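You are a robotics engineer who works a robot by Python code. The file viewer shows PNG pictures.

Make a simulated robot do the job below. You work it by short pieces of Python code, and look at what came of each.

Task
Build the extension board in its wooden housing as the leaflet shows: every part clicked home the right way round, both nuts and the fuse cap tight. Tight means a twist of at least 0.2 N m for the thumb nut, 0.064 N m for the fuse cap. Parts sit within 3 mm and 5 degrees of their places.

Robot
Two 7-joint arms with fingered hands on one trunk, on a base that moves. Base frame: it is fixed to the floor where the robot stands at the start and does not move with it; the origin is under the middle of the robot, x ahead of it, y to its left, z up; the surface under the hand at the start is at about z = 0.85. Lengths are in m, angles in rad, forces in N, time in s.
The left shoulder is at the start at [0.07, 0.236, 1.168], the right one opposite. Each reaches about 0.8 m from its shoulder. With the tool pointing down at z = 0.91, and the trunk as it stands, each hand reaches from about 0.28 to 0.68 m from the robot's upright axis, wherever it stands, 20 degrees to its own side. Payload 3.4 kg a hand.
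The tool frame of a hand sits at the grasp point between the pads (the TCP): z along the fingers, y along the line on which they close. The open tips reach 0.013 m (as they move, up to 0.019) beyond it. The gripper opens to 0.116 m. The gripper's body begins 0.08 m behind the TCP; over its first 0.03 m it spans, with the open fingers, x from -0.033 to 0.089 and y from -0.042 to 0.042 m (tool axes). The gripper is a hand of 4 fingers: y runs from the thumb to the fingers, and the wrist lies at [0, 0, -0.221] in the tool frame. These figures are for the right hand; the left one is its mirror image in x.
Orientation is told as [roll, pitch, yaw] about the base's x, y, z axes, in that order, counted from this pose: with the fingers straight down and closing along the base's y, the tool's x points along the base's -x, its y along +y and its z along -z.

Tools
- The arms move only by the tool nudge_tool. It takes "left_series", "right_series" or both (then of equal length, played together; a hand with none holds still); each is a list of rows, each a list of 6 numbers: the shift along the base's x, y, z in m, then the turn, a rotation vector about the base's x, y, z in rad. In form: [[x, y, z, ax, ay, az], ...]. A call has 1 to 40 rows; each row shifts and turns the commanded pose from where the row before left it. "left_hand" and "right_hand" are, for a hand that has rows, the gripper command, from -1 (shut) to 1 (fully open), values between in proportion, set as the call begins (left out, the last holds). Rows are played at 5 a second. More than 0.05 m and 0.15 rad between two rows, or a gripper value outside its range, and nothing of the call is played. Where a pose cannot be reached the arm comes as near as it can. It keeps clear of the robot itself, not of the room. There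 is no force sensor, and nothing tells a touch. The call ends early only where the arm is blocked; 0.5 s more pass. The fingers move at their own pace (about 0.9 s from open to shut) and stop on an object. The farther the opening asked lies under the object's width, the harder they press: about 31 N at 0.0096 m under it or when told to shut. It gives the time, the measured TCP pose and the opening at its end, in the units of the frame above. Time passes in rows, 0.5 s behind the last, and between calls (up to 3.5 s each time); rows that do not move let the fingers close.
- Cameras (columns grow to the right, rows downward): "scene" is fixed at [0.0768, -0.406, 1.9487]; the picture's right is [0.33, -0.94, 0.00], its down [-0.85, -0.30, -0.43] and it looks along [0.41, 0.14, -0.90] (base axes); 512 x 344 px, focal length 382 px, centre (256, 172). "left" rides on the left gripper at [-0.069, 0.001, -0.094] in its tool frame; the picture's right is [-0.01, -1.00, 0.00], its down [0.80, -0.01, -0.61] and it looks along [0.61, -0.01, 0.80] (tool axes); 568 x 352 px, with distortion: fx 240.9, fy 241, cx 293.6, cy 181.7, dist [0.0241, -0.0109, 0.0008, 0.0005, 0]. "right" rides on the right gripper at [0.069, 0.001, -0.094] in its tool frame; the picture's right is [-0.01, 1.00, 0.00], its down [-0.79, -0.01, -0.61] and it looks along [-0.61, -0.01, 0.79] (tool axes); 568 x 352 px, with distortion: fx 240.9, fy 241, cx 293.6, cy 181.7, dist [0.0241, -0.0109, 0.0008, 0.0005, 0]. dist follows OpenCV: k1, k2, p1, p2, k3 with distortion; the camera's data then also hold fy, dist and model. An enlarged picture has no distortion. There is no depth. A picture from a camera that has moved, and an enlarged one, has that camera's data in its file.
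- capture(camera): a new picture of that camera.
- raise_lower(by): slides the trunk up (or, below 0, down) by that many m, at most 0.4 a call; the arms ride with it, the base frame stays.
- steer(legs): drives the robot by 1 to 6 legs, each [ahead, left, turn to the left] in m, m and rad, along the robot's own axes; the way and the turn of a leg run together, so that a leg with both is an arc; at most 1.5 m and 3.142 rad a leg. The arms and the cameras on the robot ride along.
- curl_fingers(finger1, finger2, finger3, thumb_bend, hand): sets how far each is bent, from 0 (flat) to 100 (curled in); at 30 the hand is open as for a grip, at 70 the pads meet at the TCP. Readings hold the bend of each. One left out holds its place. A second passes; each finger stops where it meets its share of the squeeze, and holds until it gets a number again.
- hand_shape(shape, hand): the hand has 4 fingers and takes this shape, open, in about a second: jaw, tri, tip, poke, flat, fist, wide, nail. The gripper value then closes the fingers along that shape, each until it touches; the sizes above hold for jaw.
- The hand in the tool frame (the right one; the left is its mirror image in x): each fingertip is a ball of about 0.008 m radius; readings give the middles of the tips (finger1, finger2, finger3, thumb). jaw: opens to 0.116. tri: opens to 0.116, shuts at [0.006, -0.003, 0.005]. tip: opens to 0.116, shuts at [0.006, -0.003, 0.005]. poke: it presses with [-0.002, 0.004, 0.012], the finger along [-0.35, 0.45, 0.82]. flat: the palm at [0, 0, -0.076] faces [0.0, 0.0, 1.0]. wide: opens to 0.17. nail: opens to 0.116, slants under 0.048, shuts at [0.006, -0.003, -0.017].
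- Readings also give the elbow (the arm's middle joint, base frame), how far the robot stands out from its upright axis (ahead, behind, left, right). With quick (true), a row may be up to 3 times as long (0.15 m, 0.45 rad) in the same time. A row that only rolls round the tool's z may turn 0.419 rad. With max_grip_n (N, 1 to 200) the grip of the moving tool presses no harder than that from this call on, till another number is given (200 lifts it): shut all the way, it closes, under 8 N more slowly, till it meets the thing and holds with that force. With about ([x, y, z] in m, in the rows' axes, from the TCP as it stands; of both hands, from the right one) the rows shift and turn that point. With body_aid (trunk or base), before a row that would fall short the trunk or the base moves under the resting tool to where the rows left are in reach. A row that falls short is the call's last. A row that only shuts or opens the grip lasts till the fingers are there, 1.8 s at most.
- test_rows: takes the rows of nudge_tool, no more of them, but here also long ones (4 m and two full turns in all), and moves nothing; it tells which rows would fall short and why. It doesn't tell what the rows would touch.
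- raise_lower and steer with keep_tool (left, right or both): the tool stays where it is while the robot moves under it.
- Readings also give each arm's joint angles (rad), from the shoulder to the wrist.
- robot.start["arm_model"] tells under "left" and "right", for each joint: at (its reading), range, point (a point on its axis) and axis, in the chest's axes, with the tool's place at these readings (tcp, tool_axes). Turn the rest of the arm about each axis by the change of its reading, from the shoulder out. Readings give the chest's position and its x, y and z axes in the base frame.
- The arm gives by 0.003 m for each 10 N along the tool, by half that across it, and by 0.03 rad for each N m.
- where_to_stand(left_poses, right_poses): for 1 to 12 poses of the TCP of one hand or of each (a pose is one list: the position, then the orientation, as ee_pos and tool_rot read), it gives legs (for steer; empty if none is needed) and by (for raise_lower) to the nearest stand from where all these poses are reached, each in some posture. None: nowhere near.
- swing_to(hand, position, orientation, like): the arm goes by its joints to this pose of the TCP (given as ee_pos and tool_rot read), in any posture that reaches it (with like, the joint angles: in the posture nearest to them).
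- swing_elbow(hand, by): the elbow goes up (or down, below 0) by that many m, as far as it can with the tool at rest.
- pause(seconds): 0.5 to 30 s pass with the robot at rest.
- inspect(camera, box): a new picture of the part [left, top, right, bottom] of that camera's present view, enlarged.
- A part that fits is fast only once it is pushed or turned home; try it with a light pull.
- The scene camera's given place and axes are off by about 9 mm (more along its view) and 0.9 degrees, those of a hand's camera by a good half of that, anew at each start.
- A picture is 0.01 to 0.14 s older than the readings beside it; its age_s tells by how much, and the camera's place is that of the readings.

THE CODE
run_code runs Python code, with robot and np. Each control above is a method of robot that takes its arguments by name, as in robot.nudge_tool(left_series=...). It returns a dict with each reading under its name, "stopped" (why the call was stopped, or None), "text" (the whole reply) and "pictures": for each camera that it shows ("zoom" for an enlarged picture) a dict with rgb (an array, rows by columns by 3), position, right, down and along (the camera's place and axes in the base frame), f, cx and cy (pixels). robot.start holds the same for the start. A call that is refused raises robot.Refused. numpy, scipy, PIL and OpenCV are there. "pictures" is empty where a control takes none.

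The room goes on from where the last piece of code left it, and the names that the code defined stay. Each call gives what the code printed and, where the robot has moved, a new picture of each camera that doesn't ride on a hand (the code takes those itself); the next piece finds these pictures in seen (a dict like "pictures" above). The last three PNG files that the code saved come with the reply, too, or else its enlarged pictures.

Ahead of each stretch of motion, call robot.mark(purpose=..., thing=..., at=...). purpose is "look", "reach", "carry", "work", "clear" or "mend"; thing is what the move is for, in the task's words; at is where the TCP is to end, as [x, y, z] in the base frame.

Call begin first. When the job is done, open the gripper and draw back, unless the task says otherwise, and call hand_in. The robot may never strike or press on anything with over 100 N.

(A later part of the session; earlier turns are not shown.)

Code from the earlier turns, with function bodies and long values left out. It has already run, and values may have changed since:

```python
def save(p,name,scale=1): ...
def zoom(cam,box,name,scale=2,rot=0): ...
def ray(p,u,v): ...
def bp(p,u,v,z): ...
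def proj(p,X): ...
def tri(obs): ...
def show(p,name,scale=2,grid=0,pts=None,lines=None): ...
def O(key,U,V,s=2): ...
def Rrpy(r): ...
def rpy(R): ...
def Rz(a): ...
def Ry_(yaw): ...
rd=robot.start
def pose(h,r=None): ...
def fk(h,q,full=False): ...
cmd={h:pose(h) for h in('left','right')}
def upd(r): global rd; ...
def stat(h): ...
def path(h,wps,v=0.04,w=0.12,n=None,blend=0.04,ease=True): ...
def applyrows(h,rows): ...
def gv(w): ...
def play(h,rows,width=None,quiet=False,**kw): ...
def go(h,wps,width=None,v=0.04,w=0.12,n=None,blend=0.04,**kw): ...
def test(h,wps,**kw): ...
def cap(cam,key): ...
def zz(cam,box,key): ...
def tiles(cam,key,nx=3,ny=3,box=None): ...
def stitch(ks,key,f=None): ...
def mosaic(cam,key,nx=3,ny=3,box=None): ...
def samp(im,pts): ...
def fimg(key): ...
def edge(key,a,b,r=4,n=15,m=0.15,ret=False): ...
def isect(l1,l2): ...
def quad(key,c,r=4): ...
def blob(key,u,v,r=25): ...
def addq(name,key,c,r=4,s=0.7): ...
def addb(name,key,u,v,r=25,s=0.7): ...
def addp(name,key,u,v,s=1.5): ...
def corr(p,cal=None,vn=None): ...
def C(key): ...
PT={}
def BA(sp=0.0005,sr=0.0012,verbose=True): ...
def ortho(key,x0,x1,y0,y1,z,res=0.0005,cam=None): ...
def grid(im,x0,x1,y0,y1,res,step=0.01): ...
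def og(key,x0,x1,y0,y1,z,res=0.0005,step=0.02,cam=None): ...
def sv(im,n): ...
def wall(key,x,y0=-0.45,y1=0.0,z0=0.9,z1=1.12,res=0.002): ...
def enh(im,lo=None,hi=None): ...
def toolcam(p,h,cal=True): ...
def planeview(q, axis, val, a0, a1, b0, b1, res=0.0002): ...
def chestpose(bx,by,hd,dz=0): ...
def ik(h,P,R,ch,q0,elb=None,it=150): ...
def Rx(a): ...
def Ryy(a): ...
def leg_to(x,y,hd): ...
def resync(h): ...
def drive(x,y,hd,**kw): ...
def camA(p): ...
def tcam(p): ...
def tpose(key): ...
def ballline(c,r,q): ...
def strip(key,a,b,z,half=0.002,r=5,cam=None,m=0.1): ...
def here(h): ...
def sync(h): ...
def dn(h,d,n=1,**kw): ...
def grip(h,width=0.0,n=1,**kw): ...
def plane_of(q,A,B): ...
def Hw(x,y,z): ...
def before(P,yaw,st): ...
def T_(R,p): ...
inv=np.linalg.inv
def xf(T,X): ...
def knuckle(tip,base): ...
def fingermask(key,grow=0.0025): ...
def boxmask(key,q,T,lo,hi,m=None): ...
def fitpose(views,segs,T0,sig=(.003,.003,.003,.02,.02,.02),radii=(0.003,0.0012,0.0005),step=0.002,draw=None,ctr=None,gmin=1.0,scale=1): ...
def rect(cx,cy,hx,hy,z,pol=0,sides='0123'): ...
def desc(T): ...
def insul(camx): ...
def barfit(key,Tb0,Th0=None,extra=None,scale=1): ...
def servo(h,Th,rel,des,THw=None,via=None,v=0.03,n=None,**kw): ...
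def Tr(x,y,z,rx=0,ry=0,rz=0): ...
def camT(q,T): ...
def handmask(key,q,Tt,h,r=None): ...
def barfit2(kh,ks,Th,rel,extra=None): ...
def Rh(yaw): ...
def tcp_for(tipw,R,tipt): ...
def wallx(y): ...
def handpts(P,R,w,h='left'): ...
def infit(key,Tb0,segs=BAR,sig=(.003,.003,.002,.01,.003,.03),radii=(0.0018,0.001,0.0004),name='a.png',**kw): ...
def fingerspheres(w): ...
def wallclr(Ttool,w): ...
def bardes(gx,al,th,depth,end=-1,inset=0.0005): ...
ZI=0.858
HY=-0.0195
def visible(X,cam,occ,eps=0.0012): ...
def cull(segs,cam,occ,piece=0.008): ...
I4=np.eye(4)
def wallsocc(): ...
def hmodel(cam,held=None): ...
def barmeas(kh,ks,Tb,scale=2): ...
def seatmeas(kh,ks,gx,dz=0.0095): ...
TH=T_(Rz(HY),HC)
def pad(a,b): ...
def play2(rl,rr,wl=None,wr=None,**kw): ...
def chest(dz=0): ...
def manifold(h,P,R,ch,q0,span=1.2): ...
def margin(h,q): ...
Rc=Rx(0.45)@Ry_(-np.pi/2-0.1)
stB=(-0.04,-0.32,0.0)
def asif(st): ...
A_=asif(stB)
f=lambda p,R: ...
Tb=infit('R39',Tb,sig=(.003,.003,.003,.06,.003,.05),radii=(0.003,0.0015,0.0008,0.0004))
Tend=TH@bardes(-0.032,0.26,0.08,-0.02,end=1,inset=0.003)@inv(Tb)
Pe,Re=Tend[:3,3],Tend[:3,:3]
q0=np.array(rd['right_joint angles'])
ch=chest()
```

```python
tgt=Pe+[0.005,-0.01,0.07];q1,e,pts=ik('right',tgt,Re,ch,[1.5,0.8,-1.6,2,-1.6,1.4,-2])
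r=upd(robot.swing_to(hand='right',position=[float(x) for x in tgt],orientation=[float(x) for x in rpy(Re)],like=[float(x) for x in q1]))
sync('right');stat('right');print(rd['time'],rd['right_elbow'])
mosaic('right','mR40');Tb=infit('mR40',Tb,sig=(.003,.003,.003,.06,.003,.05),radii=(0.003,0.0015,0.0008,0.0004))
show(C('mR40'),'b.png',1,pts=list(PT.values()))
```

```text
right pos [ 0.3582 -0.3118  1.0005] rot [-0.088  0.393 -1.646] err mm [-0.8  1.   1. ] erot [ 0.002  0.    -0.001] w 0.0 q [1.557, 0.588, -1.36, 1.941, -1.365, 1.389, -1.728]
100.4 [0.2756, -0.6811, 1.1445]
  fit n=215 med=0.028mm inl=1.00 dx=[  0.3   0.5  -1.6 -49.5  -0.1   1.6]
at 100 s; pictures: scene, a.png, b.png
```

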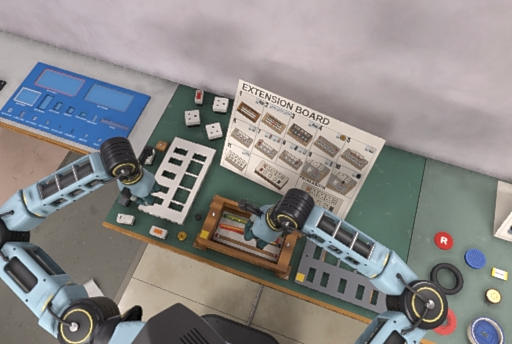

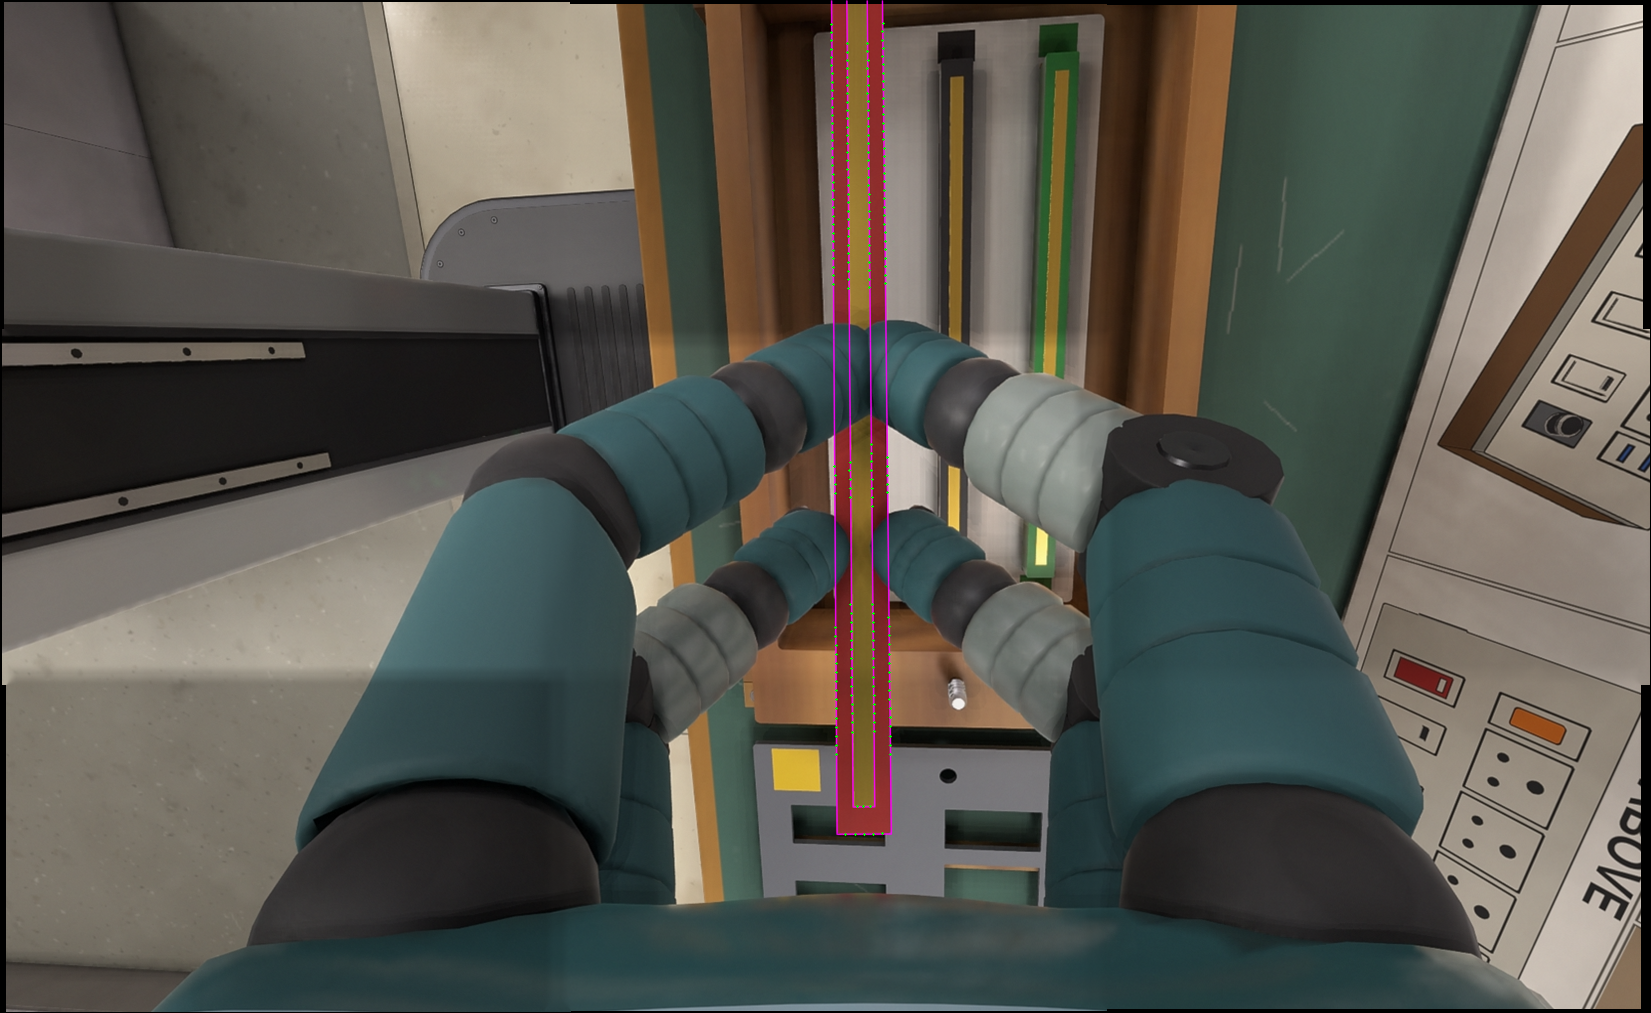

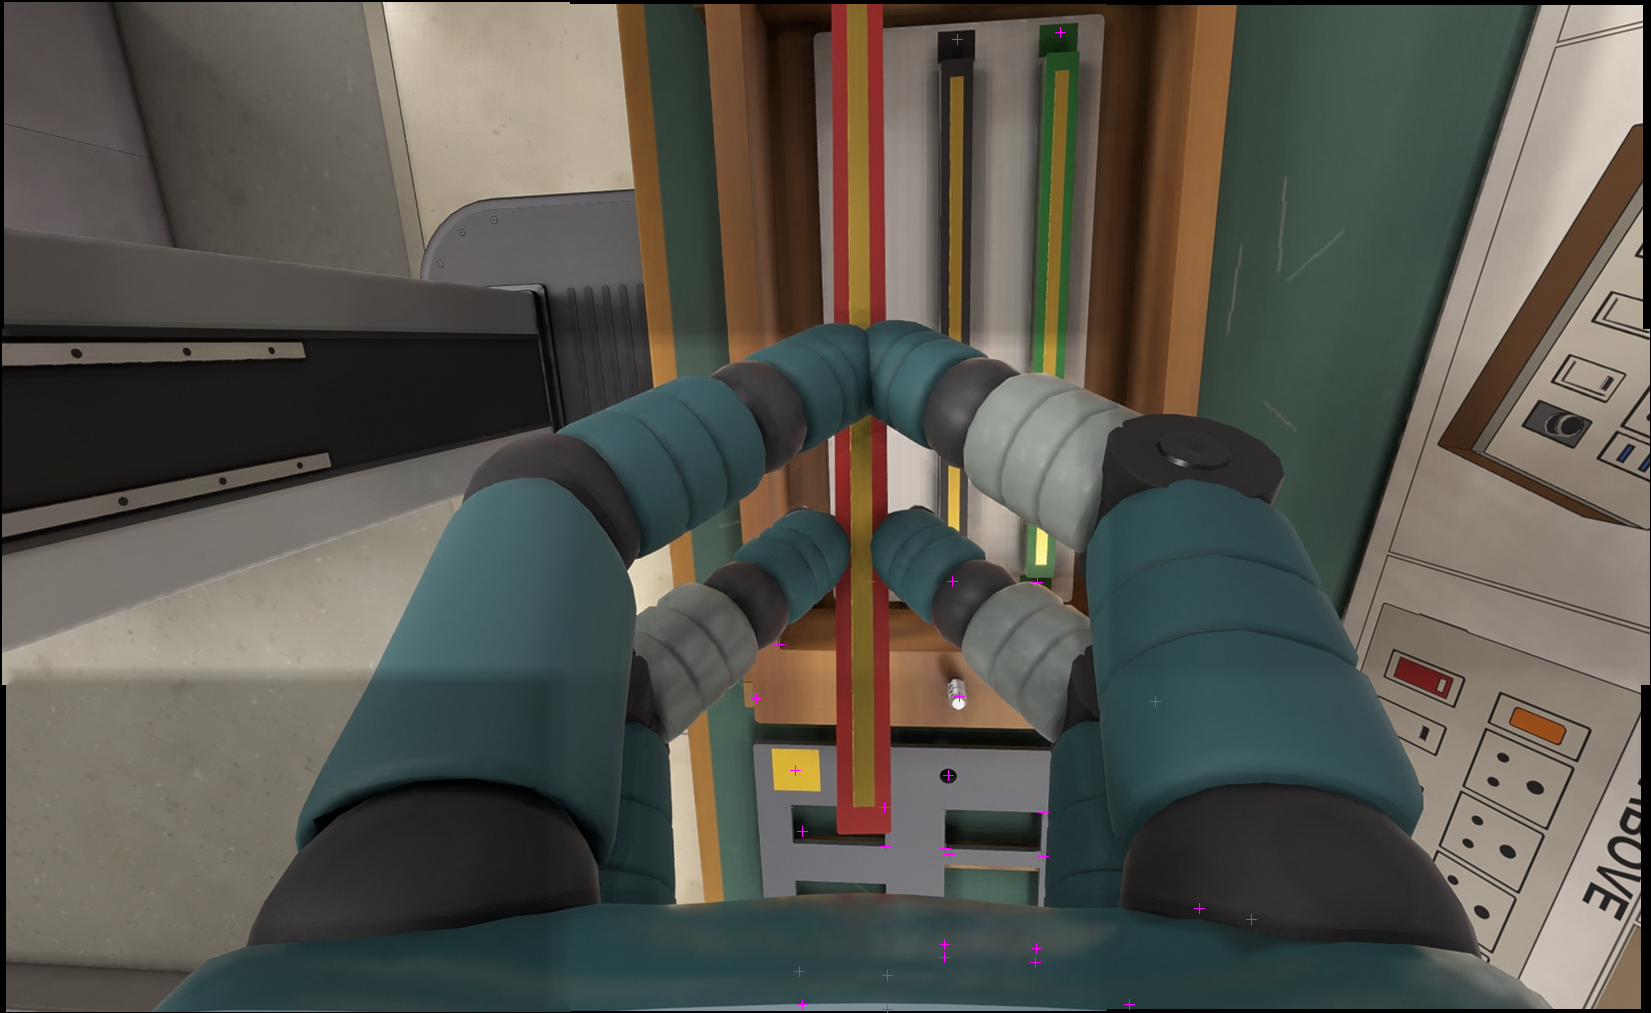

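```python
zz('scene',[200,195,290,258],'S40');Tb,Th,rel=barmeas('mR40','S40',Tb)
des=bardes(-0.0322,0.28,0.08,-0.006,end=1,inset=0.003);print('clr at depth',wallclr(bardes(-0.032,0.28,0.08,0.004,end=1)@inv(Tb),0.004))
servo('right',Th,rel,des,via=0.03)
mosaic('right','R41',2,2,(130,0,460,330));zz('scene',[200,195,290,258],'S41');Tb,Th,rel=barmeas('R41','S41',Tb)
```

```text
fit n=215 med=0.028mm inl=1.00 dx=[ 0.   0.  -0.  -0.9 -0.1 -0. ]
  fit n=289 med=0.051mm inl=0.90 dx=[-0.9 -2.1  0.1 -2.4 -0.1 -0.2]
1-view [-23.74  -6.3  979.51] rv [-309.9   83.2   -3.9]
  fit n=350 med=0.122mm inl=0.68 dx=[-0.7 -0.6  0.3  0.8 -0.6  0.5]
  fit n=516 med=0.048mm inl=0.86 dx=[-0.  -0.1 -0.5 -2.3 -1.1 -0.1]
bar [-23.78  -6.54 979.08] rv [-312.2   82.1   -3.7]
ends (bottom) [[-24.07, -91.42, 134.84], [-25.61, 70.37, 82.66]] wall clr 86.6 tool [-22.5 -22.7 998.8]
clr at depth 0.00822017610964256
  move [ -7.4    9.94 -79.66] [31.9 -4.6 -8.2]
right pos [ 0.3503 -0.3025  0.9197] rot [-0.08   0.424 -1.652] err mm [-1.3  0.4 -0.1] erot [ 0.001 -0.005 -0.002] w 0.0 q [1.431, 0.613, -1.491, 2.002, -1.539, 1.206, -1.721]
  fit n=211 med=0.038mm inl=0.99 dx=[-0.  -0.3  1.3 -1.4 -0.3  0.6]
  fit n=271 med=0.061mm inl=0.96 dx=[-0.4 -1.2  1.2  0.6  0.3  2.1]
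1-view [-32.16   3.16 901.76] rv [-282.8   76.3  -12.8]
  fit n=197 med=0.093mm inl=0.68 dx=[-0.7 -0.5  0.1  0.1 -0.2  1.5]
  fit n=512 med=0.064mm inl=0.88 dx=[ -0.    0.6  -0.3 -17.9  -0.5  -0.3]
bar [-32.2    3.62 901.34] rv [-300.8   75.9  -12.3]
ends (bottom) [[-33.26, -81.4, 56.16], [-33.12, 80.96, 5.77]] wall clr 14.1 tool [-31.2 -13.7 919.6]
at 102 s; pictures: scene, a.png, b.png
```

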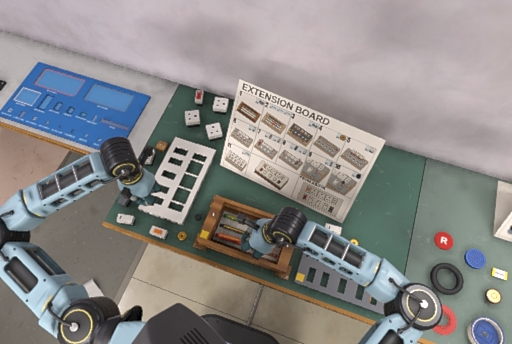

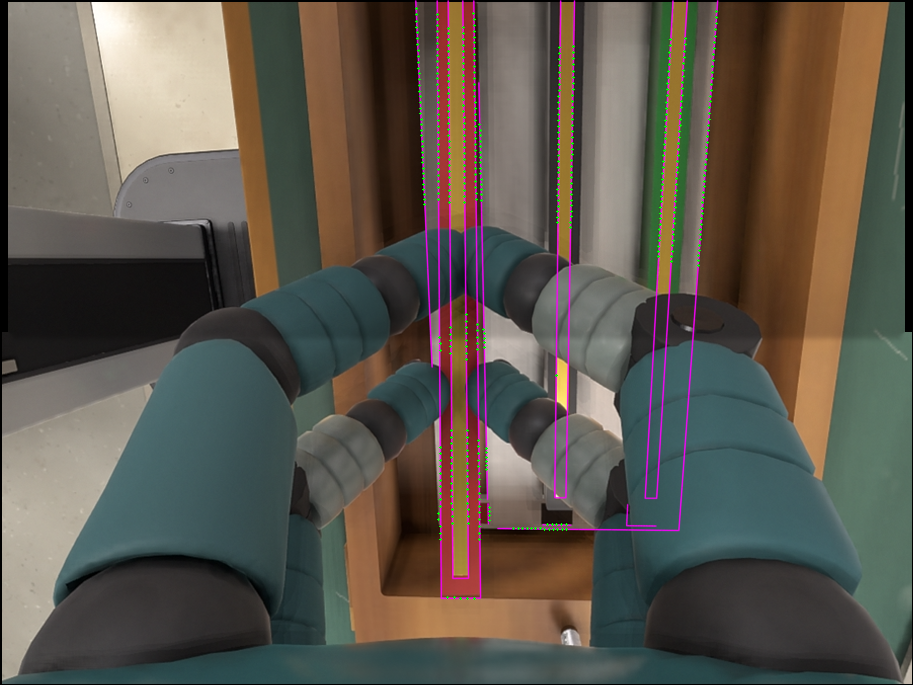

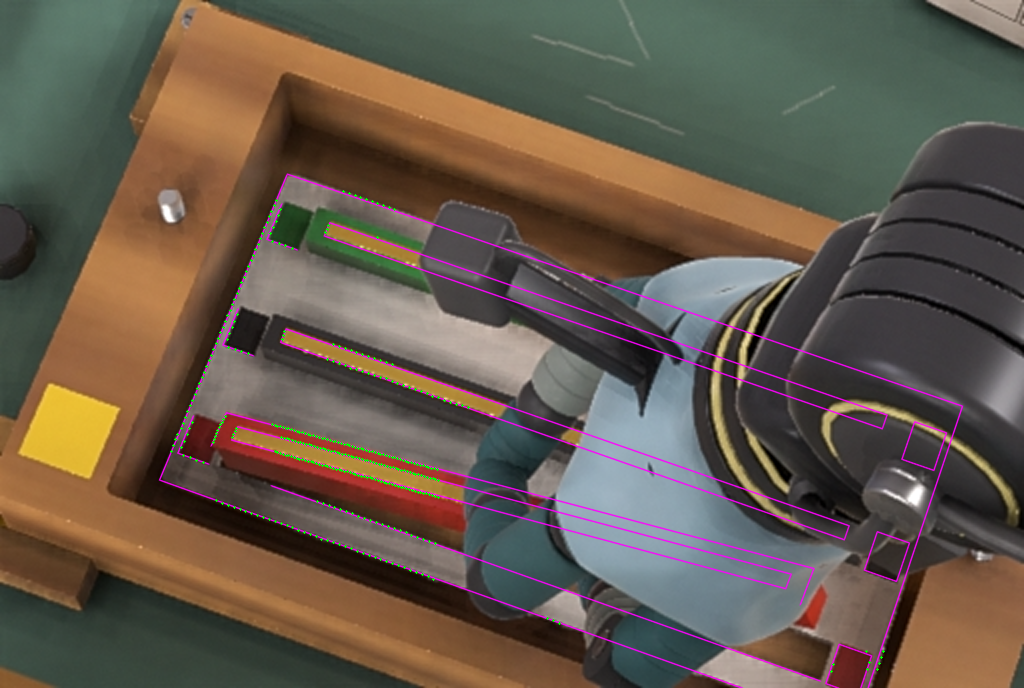

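```python
robot.mark(purpose='work',thing='red bar into its groove',at=list(Hw(-0.030,-0.012,0.904)))
play('right',[[0.0002,0.0005,-0.004,0,0,0],[0.0003,0,-0.003,0,0,0],[0.0006,0,-0.001,0,0,0],[0.0006,0,-0.0012,0,0,0],[0,0,-0.002,0,0,0]])
mosaic('right','R42',2,2,(130,0,460,330));zz('scene',[200,195,290,258],'S42');Tb,Th,rel=barmeas('R42','S42',Tb)
```

```text
right pos [ 0.3526 -0.303   0.9089] rot [-0.082  0.426 -1.652] err mm [-0.7 -0.6  0.3] erot [ 0.003 -0.003 -0.001] w 0.0 q [1.412, 0.609, -1.504, 1.986, -1.559, 1.19, -1.737]
  fit n=214 med=0.037mm inl=0.98 dx=[-0.3 -0.6  0.7 63.4 -0.  10.6]
  fit n=249 med=0.046mm inl=0.97 dx=[-1.7 -0.8  1.4  0.5  1.1  1.7]
1-view [-29.65   3.57 891.08] rv [-234.9   77.7   -2.9]
  fit n=205 med=0.106mm inl=0.69 dx=[-0.7 -0.5  0.1  0.2 -0.3  1.2]
  fit n=517 med=0.049mm inl=0.90 dx=[ -0.    0.3  -0.3 -13.9  -0.6  -0.4]
bar [-29.69   3.83 890.71] rv [-248.8   77.1   -2.7]
ends (bottom) [[-30.1, -81.75, 41.07], [-31.27, 83.02, -0.77]] wall clr 8.8 tool [-28.4 -13.4 908.4]
at 103 s; pictures: scene, a.png, b.png
```

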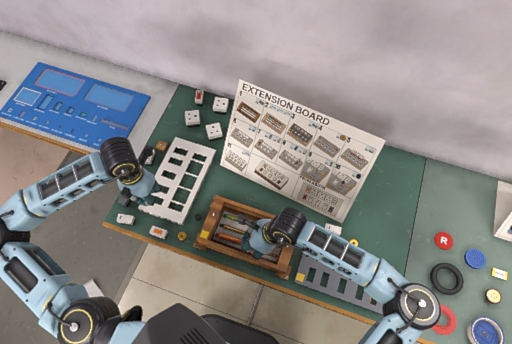

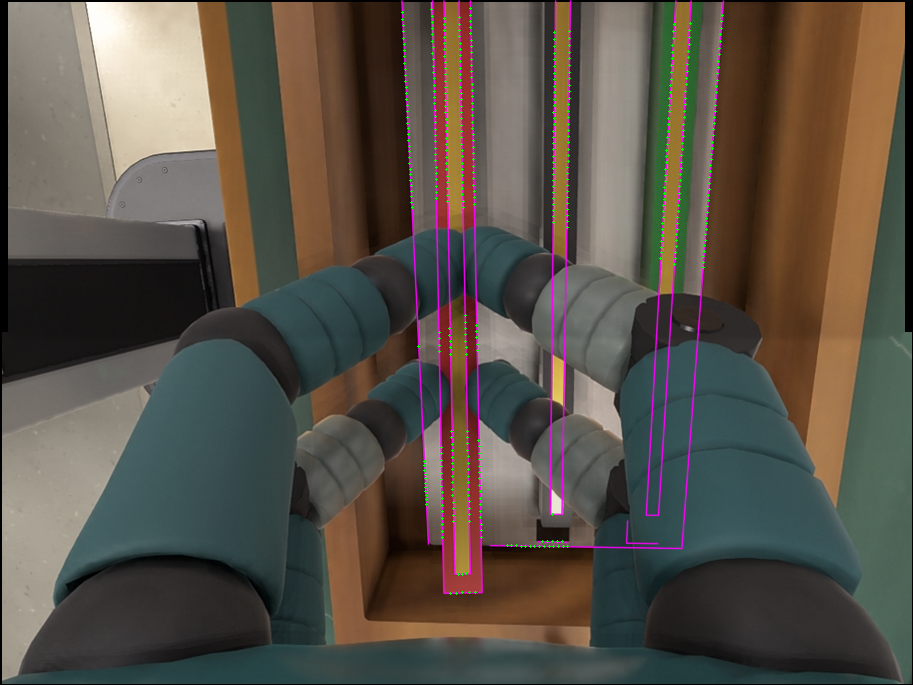

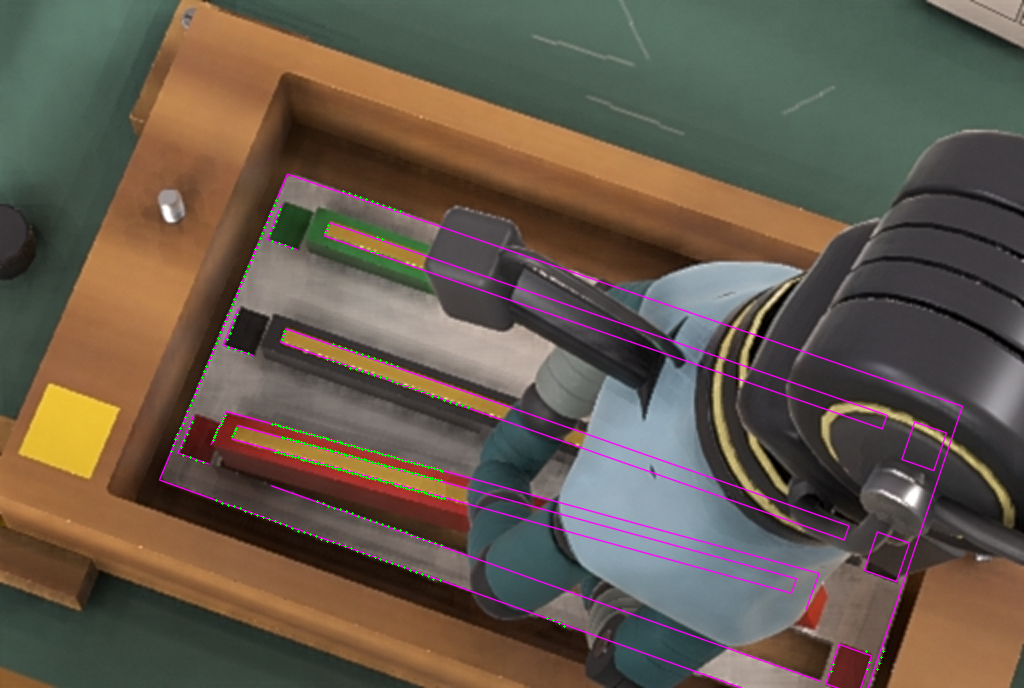

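```python
play('right',[[-0.0007,0,0,0,0,0],[-0.0006,0,-0.0005,0,0,0],[0,0,-0.001,0,0,0],[0,0,-0.002,0,0,0]])
mosaic('right','R43',2,2,(130,0,460,330));zz('scene',[200,195,290,258],'S43');Tb,Th,rel=barmeas('R43','S43',Tb)
```

```text
right pos [ 0.3512 -0.3018  0.9067] rot [-0.083  0.427 -1.653] err mm [-0.8  0.6  1.6] erot [ 0.004 -0.003 -0.002] w 0.0 q [1.407, 0.611, -1.51, 1.993, -1.571, 1.183, -1.73]
  fit n=211 med=0.033mm inl=0.98 dx=[  0.4   0.5   1.1   3.7  -0.2 -10.8]
  fit n=262 med=0.053mm inl=0.95 dx=[-1.  -1.4  1.1  0.6  0.3  2.3]
1-view [-31.3    4.8  888.01] rv [-245.7   74.   -14.8]
  fit n=165 med=0.080mm inl=0.64 dx=[-0.8 -0.5  0.1  0.1 -0.3  0.6]
  fit n=504 med=0.049mm inl=0.96 dx=[-0.  -0.5 -0.8  5.7 -1.  -0.1]
bar [-31.37   4.08 887.37] rv [-240.   73.  -15.]
ends (bottom) [[-32.85, -81.55, 37.01], [-31.82, 83.55, -3.46]] wall clr 4.6 tool [-30.5 -13.1 904.8]
at 104 s; pictures: scene, a.png, b.png
```

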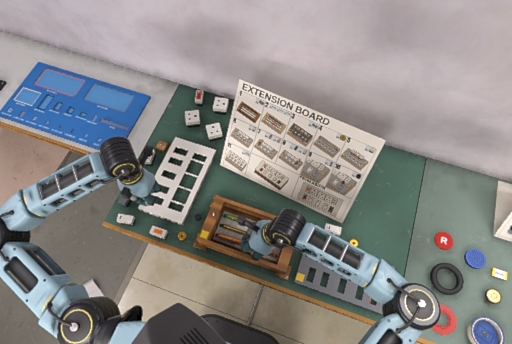

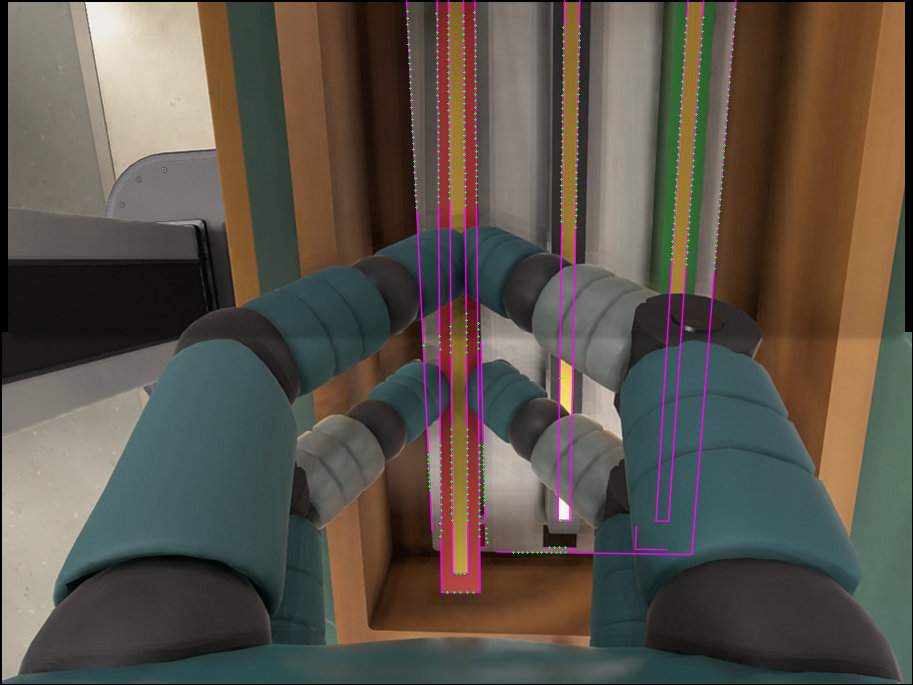

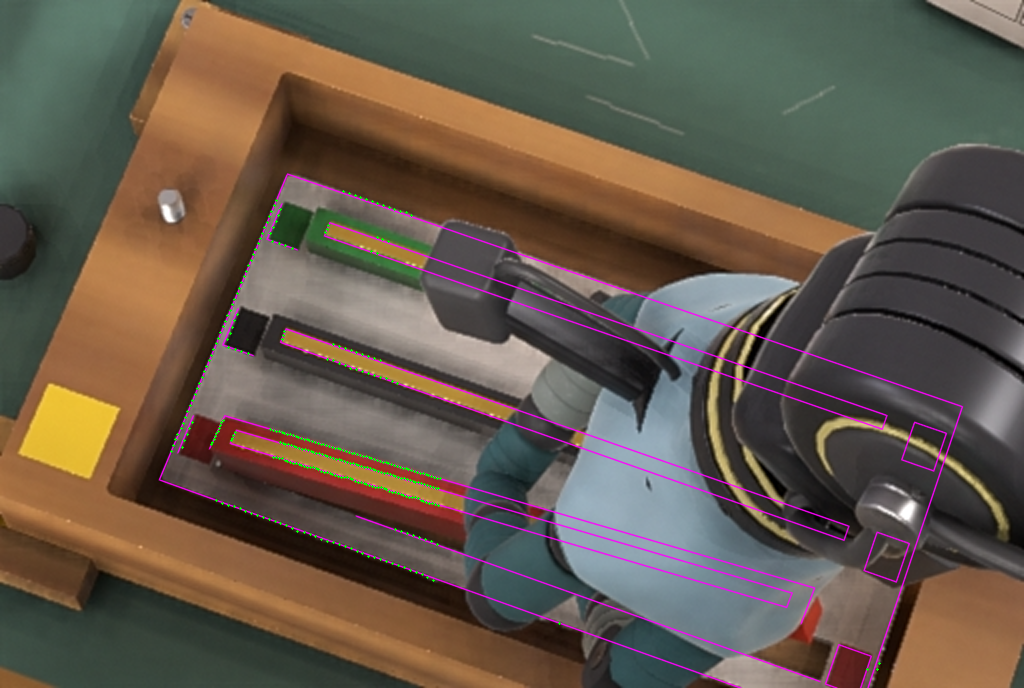

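```python
play('right',[[0.0005,0.001,-0.0005,0,0,0],[0.0005,0.0012,-0.0005,0,0,0]])
mosaic('right','R44',2,2,(130,0,460,330));zz('scene',[200,195,290,258],'S44');Tb,Th,rel=barmeas('R44','S44',Tb)
e=xf(rel,[0,.085,-.013])
if e[1]>0.0840 and e[2]<ZI-0.0025:
    play('right',[[0]*6,[0]*6],width=0.016);print(rd['right_fingertips'])
    mosaic('right','R45',2,2,(130,0,460,330));zz('scene',[200,195,290,258],'S45');Tb,Th,rel=seatmeas('R45','S45',-0.032,0.0103)
```

```text
right pos [ 0.352  -0.301   0.9056] rot [-0.083  0.425 -1.653] err mm [-1.  -0.8  1.5] erot [ 0.002 -0.002 -0.002] w 0.0 q [1.407, 0.606, -1.51, 1.988, -1.571, 1.183, -1.73]
  fit n=211 med=0.031mm inl=0.92 dx=[-0.2 -0.   0.7  7.1 -0.2  4.8]
  fit n=249 med=0.038mm inl=0.98 dx=[ 0.2 -1.8  1.8  2.  -0.2  1.3]
1-view [-30.68   5.18 887.8 ] rv [-233.2   74.2  -10.2]
  fit n=175 med=0.094mm inl=0.67 dx=[-0.7 -0.5  0.1  0.1 -0.3  1.1]
  fit n=511 med=0.046mm inl=0.87 dx=[-0.  -0.  -0.6 -7.1 -0.9 -0.3]
bar [-30.74   5.05 887.24] rv [-240.3   73.3  -10.2]
ends (bottom) [[-31.81, -80.59, 36.9], [-31.59, 84.52, -3.59]] wall clr 4.8 tool [-29.7 -12.2 904.5]
right pos [ 0.3513 -0.2985  0.9061] rot [-0.083  0.427 -1.653] err mm [-1.7  1.7  2. ] erot [ 0.004 -0.003 -0.002] w 0.0152 q [1.405, 0.604, -1.511, 1.986, -1.573, 1.182, -1.728]
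[[0.0196, 0.0165, 0.0058], [-0.0185, 0.0154, 0.0054], [-0.0191, -0.0159, 0.0041], [0.0188, -0.0158, 0.0053]]
  fit n=273 med=0.042mm inl=0.96 dx=[ 0.1 -0.9  1.5  0.   0.4  0.3]
  fit n=324 med=0.049mm inl=0.82 dx=[ 0.1  0.9  2.2  4.5 -0.7  1.5]
  fit n=267 med=0.039mm inl=0.97 dx=[ 0.1 -0.9  1.5  0.1  0.5  0.3]
1-view [-31.94   0.91 870.52] rv [ 4.5 -0.7  1.5]
  fit n=150 med=0.070mm inl=0.70 dx=[-0.8 -0.5  0.1  0.2 -0.2  0.9]
  fit n=645 med=0.075mm inl=0.78 dx=[-0.1 -1.  -1.7 -1.1  0.2  0.5]
bar [-32.08  -0.08 868.8 ] rv [ 3.4 -0.6  2. ]
ends (bottom) [[-31.9, -85.03, -2.48], [-32.25, 84.96, -1.91]] wall clr 4.2 tool [-30.1 -11.3 904.1]
at 106 s; pictures: scene, a.png, b.png
```

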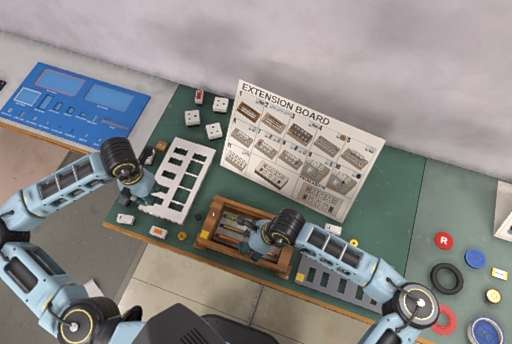

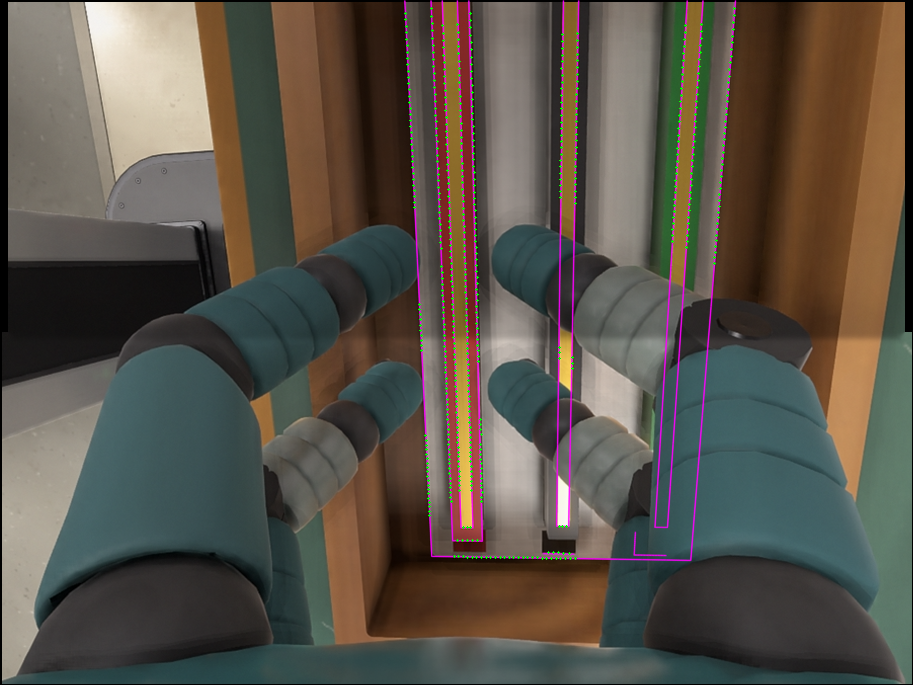

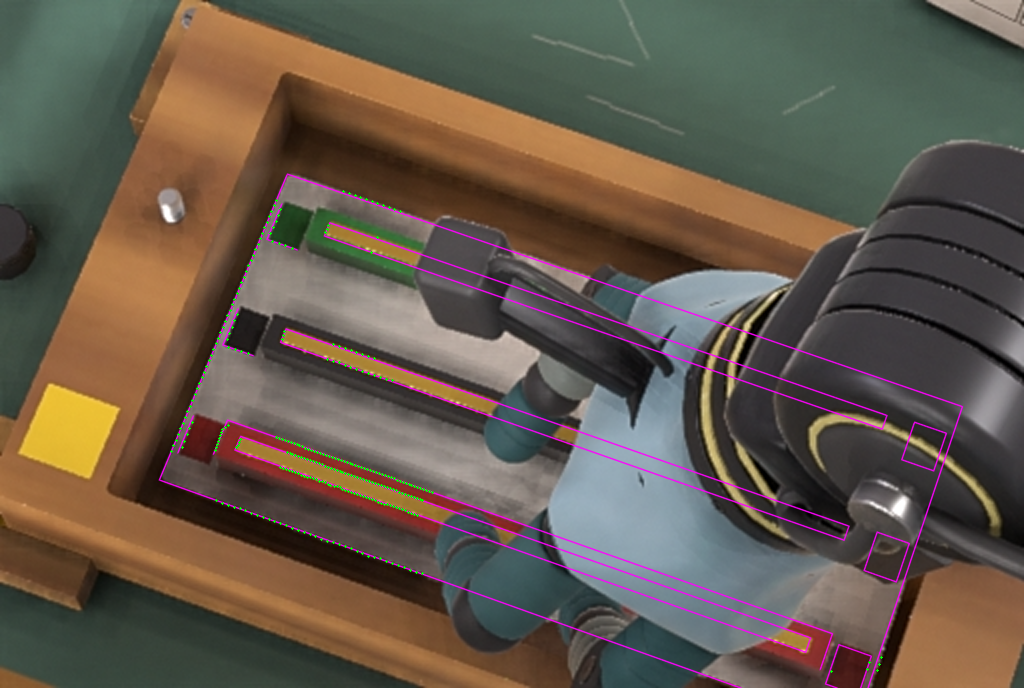

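```python
Rp=Rz(HY)@Ryy(0.12)@Ry_(-np.pi/2);Pc=Hw(-0.0318,0,ZI+0.0103)+Rp@[0,0,-0.016]
robot.mark(purpose='work',thing='press red bar home',at=list(Pc))
sync('right')
go('right',[(Pc+[0,0,0.010],Rp)],width=0.0,v=0.015,w=0.12)
mosaic('right','R46',2,2,(130,0,460,330));Tb,Th,rel=seatmeas('R46',None,-0.032,0.0103);npt=xf(inv(Th),[0,0,0.016]);print('nail point in housing',npt)
if abs(npt[0]+0.032)<0.003:
    dx=-0.032-npt[0];dz=ZI+0.0103-npt[2]-0.012
    play('right',[[dx/2,0,dz/4,0,0,0],[dx/2,0,dz/4,0,0,0],[0,0,dz/4,0,0,0],[0,0,dz/4,0,0,0]]);print(rd['right_fingertips'])
    mosaic('right','R47',2,2,(130,0,460,330));zz('scene',[200,195,290,258],'S47');Tb,Th,rel=seatmeas('R47','S47',-0.032)
```

```text
right pos [ 0.3539 -0.2885  0.8938] rot [-0.118 -0.001 -1.595] err mm [ 0.6  0.3 -0.4] erot [-0.001 -0.002 -0.005] w 0.0003 q [1.531, 0.227, -1.613, 1.66, -1.496, 1.536, -1.689]
  fit n=195 med=0.047mm inl=0.99 dx=[-1.4 -1.2  2.   0.3  1.4 -0.4]
  fit n=138 med=0.037mm inl=1.00 dx=[ -0.1  -0.4   0.6 -10.1   0.    1.9]
  fit n=230 med=0.060mm inl=0.97 dx=[-1.4 -1.4  1.8  2.8  1.   0.7]
1-view [-32.2   -0.17 869.03] rv [-12.6   0.5   0.7]
bar [-32.2   -0.17 869.03] rv [-12.6   0.5   0.7]
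ends (bottom) [[-32.14, -85.33, -0.9], [-32.27, 84.66, -3.04]] wall clr 5.0 tool [-28.3  -1.  892.6]
nail point in housing [-0.0302 -0.001   0.8767]
right pos [ 0.3538 -0.289   0.882 ] rot [-0.11  -0.001 -1.594] err mm [ 2.2 -0.2  8.3] erot [-0.001 -0.01  -0.004] w 0.0003 q [1.513, 0.218, -1.632, 1.653, -1.524, 1.517, -1.689]
[[0.0194, 0.005, 0.0051], [-0.0185, 0.0033, 0.0039], [-0.0191, -0.0056, 0.0036], [0.0184, -0.0023, 0.0047]]
  fit n=195 med=0.043mm inl=1.00 dx=[-1.6 -0.9  0.8 -0.9  2.   0.3]
  fit n=154 med=0.032mm inl=0.97 dx=[-0.  -0.9 -0.8  2.4  0.2  0.6]
  fit n=214 med=0.054mm inl=0.93 dx=[-1.5 -1.5  0.7  2.4  1.7  2.5]
1-view [-32.12  -0.16 866.91] rv [-0.9  0.4 -1.7]
  fit n=189 med=0.237mm inl=0.41 dx=[-0.7 -1.1  0.2  0.1  0.   3.4]
  fit n=431 med=0.060mm inl=0.89 dx=[ 0.1  0.2  0.7  5.8  0.3 -0.4]
bar [-32.04   0.06 867.59] rv [ 4.8  0.8 -2.1]
ends (bottom) [[-32.23, -84.88, -3.82], [-31.87, 85.12, -3.0]] wall clr -1.7 tool [-29.    0.9 880.4]
at 109 s; pictures: scene, a.png, b.png
```

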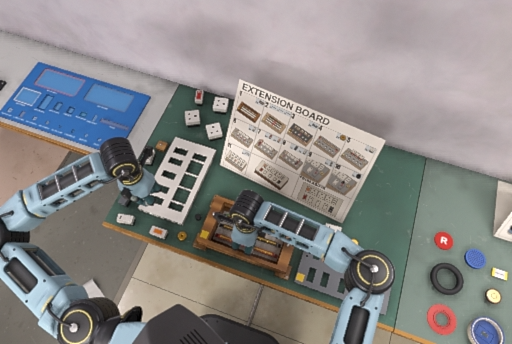

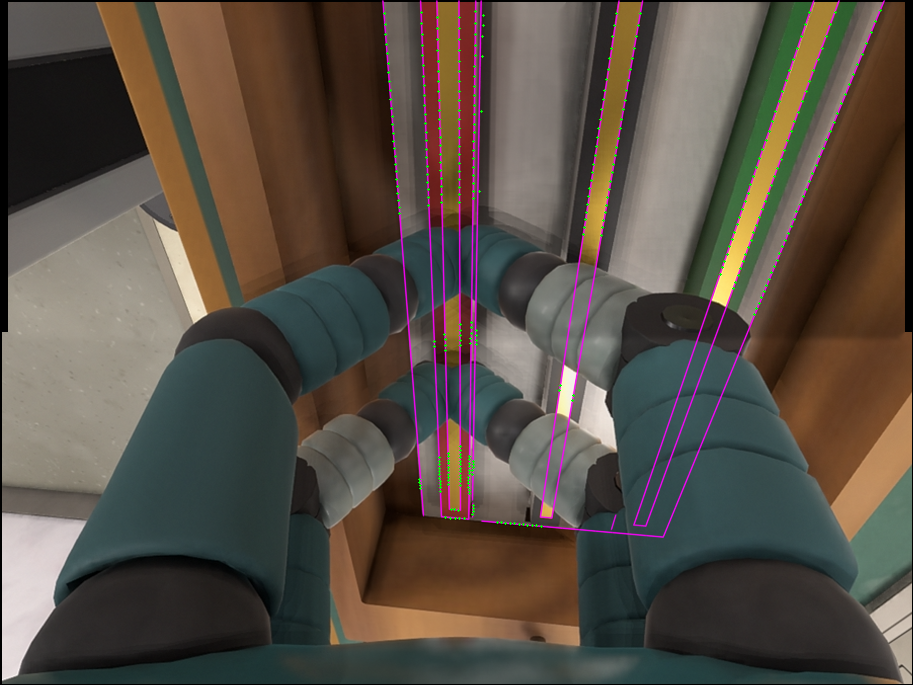

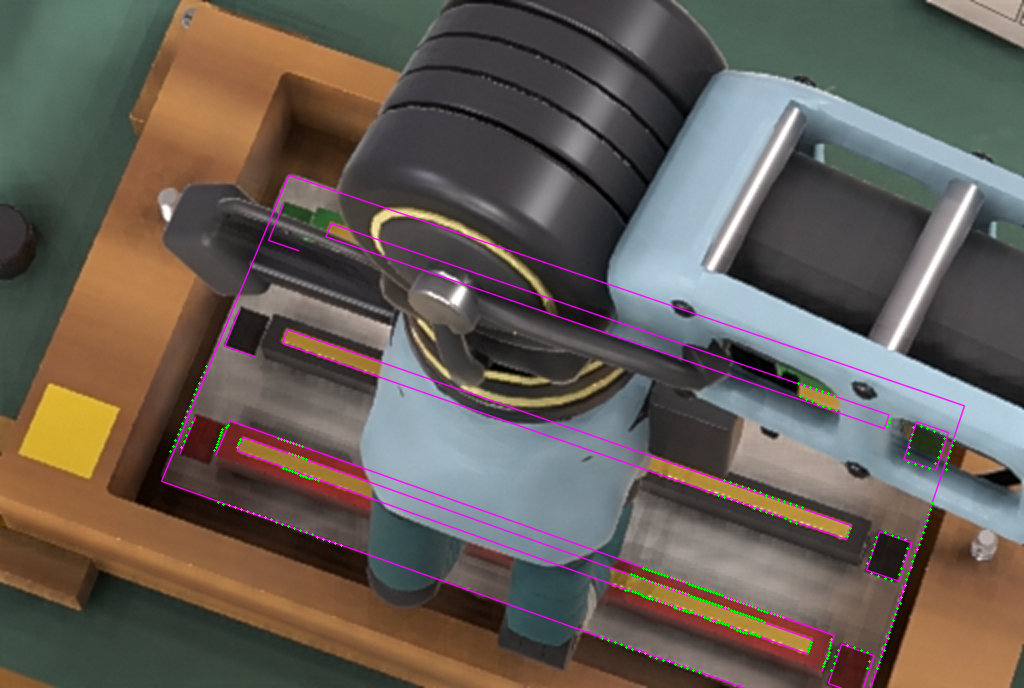

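```python
robot.mark(purpose='clear',thing='red bar',at=[0.365,-0.55,0.98])
go('right',[(cmd['right'][0]+[0.003,0,0.04],None),([0.365,-0.34,0.97],Ry_(-np.pi/2)),([0.365,-0.56,0.99],None)],v=0.04)
upd(robot.hand_shape(shape='wide',hand='right'));print(rd['right_fingertips'],rd['right_width'])
mosaic('scene','S48',2,2,(195,190,305,280));mosaic('right','mR48')
qs=C('S48');dr={};SEATED=[0,0.032,-0.032]
Ts=fitpose([('S48',qs,None)],cull(insul(-0.3),xf(inv(TH),qs['position']),wallsocc()+[(I4,(gx-.0058,-.0858,ZI-.004),(gx+.0058,.0858,ZI+.009)) for gx in SEATED]),TH,sig=(.002,.002,.0002,.001,.001,.003),radii=(0.002,0.001),ctr=(0,0,ZI),draw=dr)
for gx in SEATED:
    T=fitpose([('S48',camT(qs,Ts),None)],rect(0,0,0.002,0.080,0.0002,1),Tr(gx,0,ZI+0.009),sig=(1e-5,.001,.002,.01,1e-4,1e-4),radii=(0.0015,0.001),draw=dr);print(gx,desc(T))
sv(dr['S48'],'a.png');show(C('mR48'),'b.png',1,pts=list(PT.values()))
```

```text
right pos [ 0.3632 -0.5593  0.9872] rot [ 0.001  0.001 -1.575] err mm [-1.8  0.7 -2.8] erot [ 0.001 -0.001 -0.004] w 0.0003 q [1.658, 1.152, -1.45, 2.119, -1.438, 1.721, -2.161]
[[0.019, 0.0857, -0.0069], [-0.0192, 0.0854, -0.0067], [-0.0193, -0.0872, -0.0068], [0.0183, -0.09, -0.0102]] 0.1647
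  fit n=369 med=0.142mm inl=0.75 dx=[-0.7 -0.9  0.6  0.7 -2.4  0.8]
  fit n=166 med=0.090mm inl=0.90 dx=[-0.  -0.   0.4 -6.7 -0.   0. ]
0 [ -0.    -0.03 867.4 ] rv [-6.7 -0.   0. ]
  fit n=166 med=0.084mm inl=0.85 dx=[-0.  -0.2  0.4  1.3 -0.   0. ]
0.032 [ 32.    -0.15 867.41] rv [ 1.3 -0.   0. ]
  fit n=166 med=0.069mm inl=0.87 dx=[-0.  -0.1  0.4 -3.7 -0.   0. ]
-0.032 [-32.    -0.07 867.38] rv [-3.7 -0.   0. ]
at 113 s; pictures: scene, a.png, b.png
```

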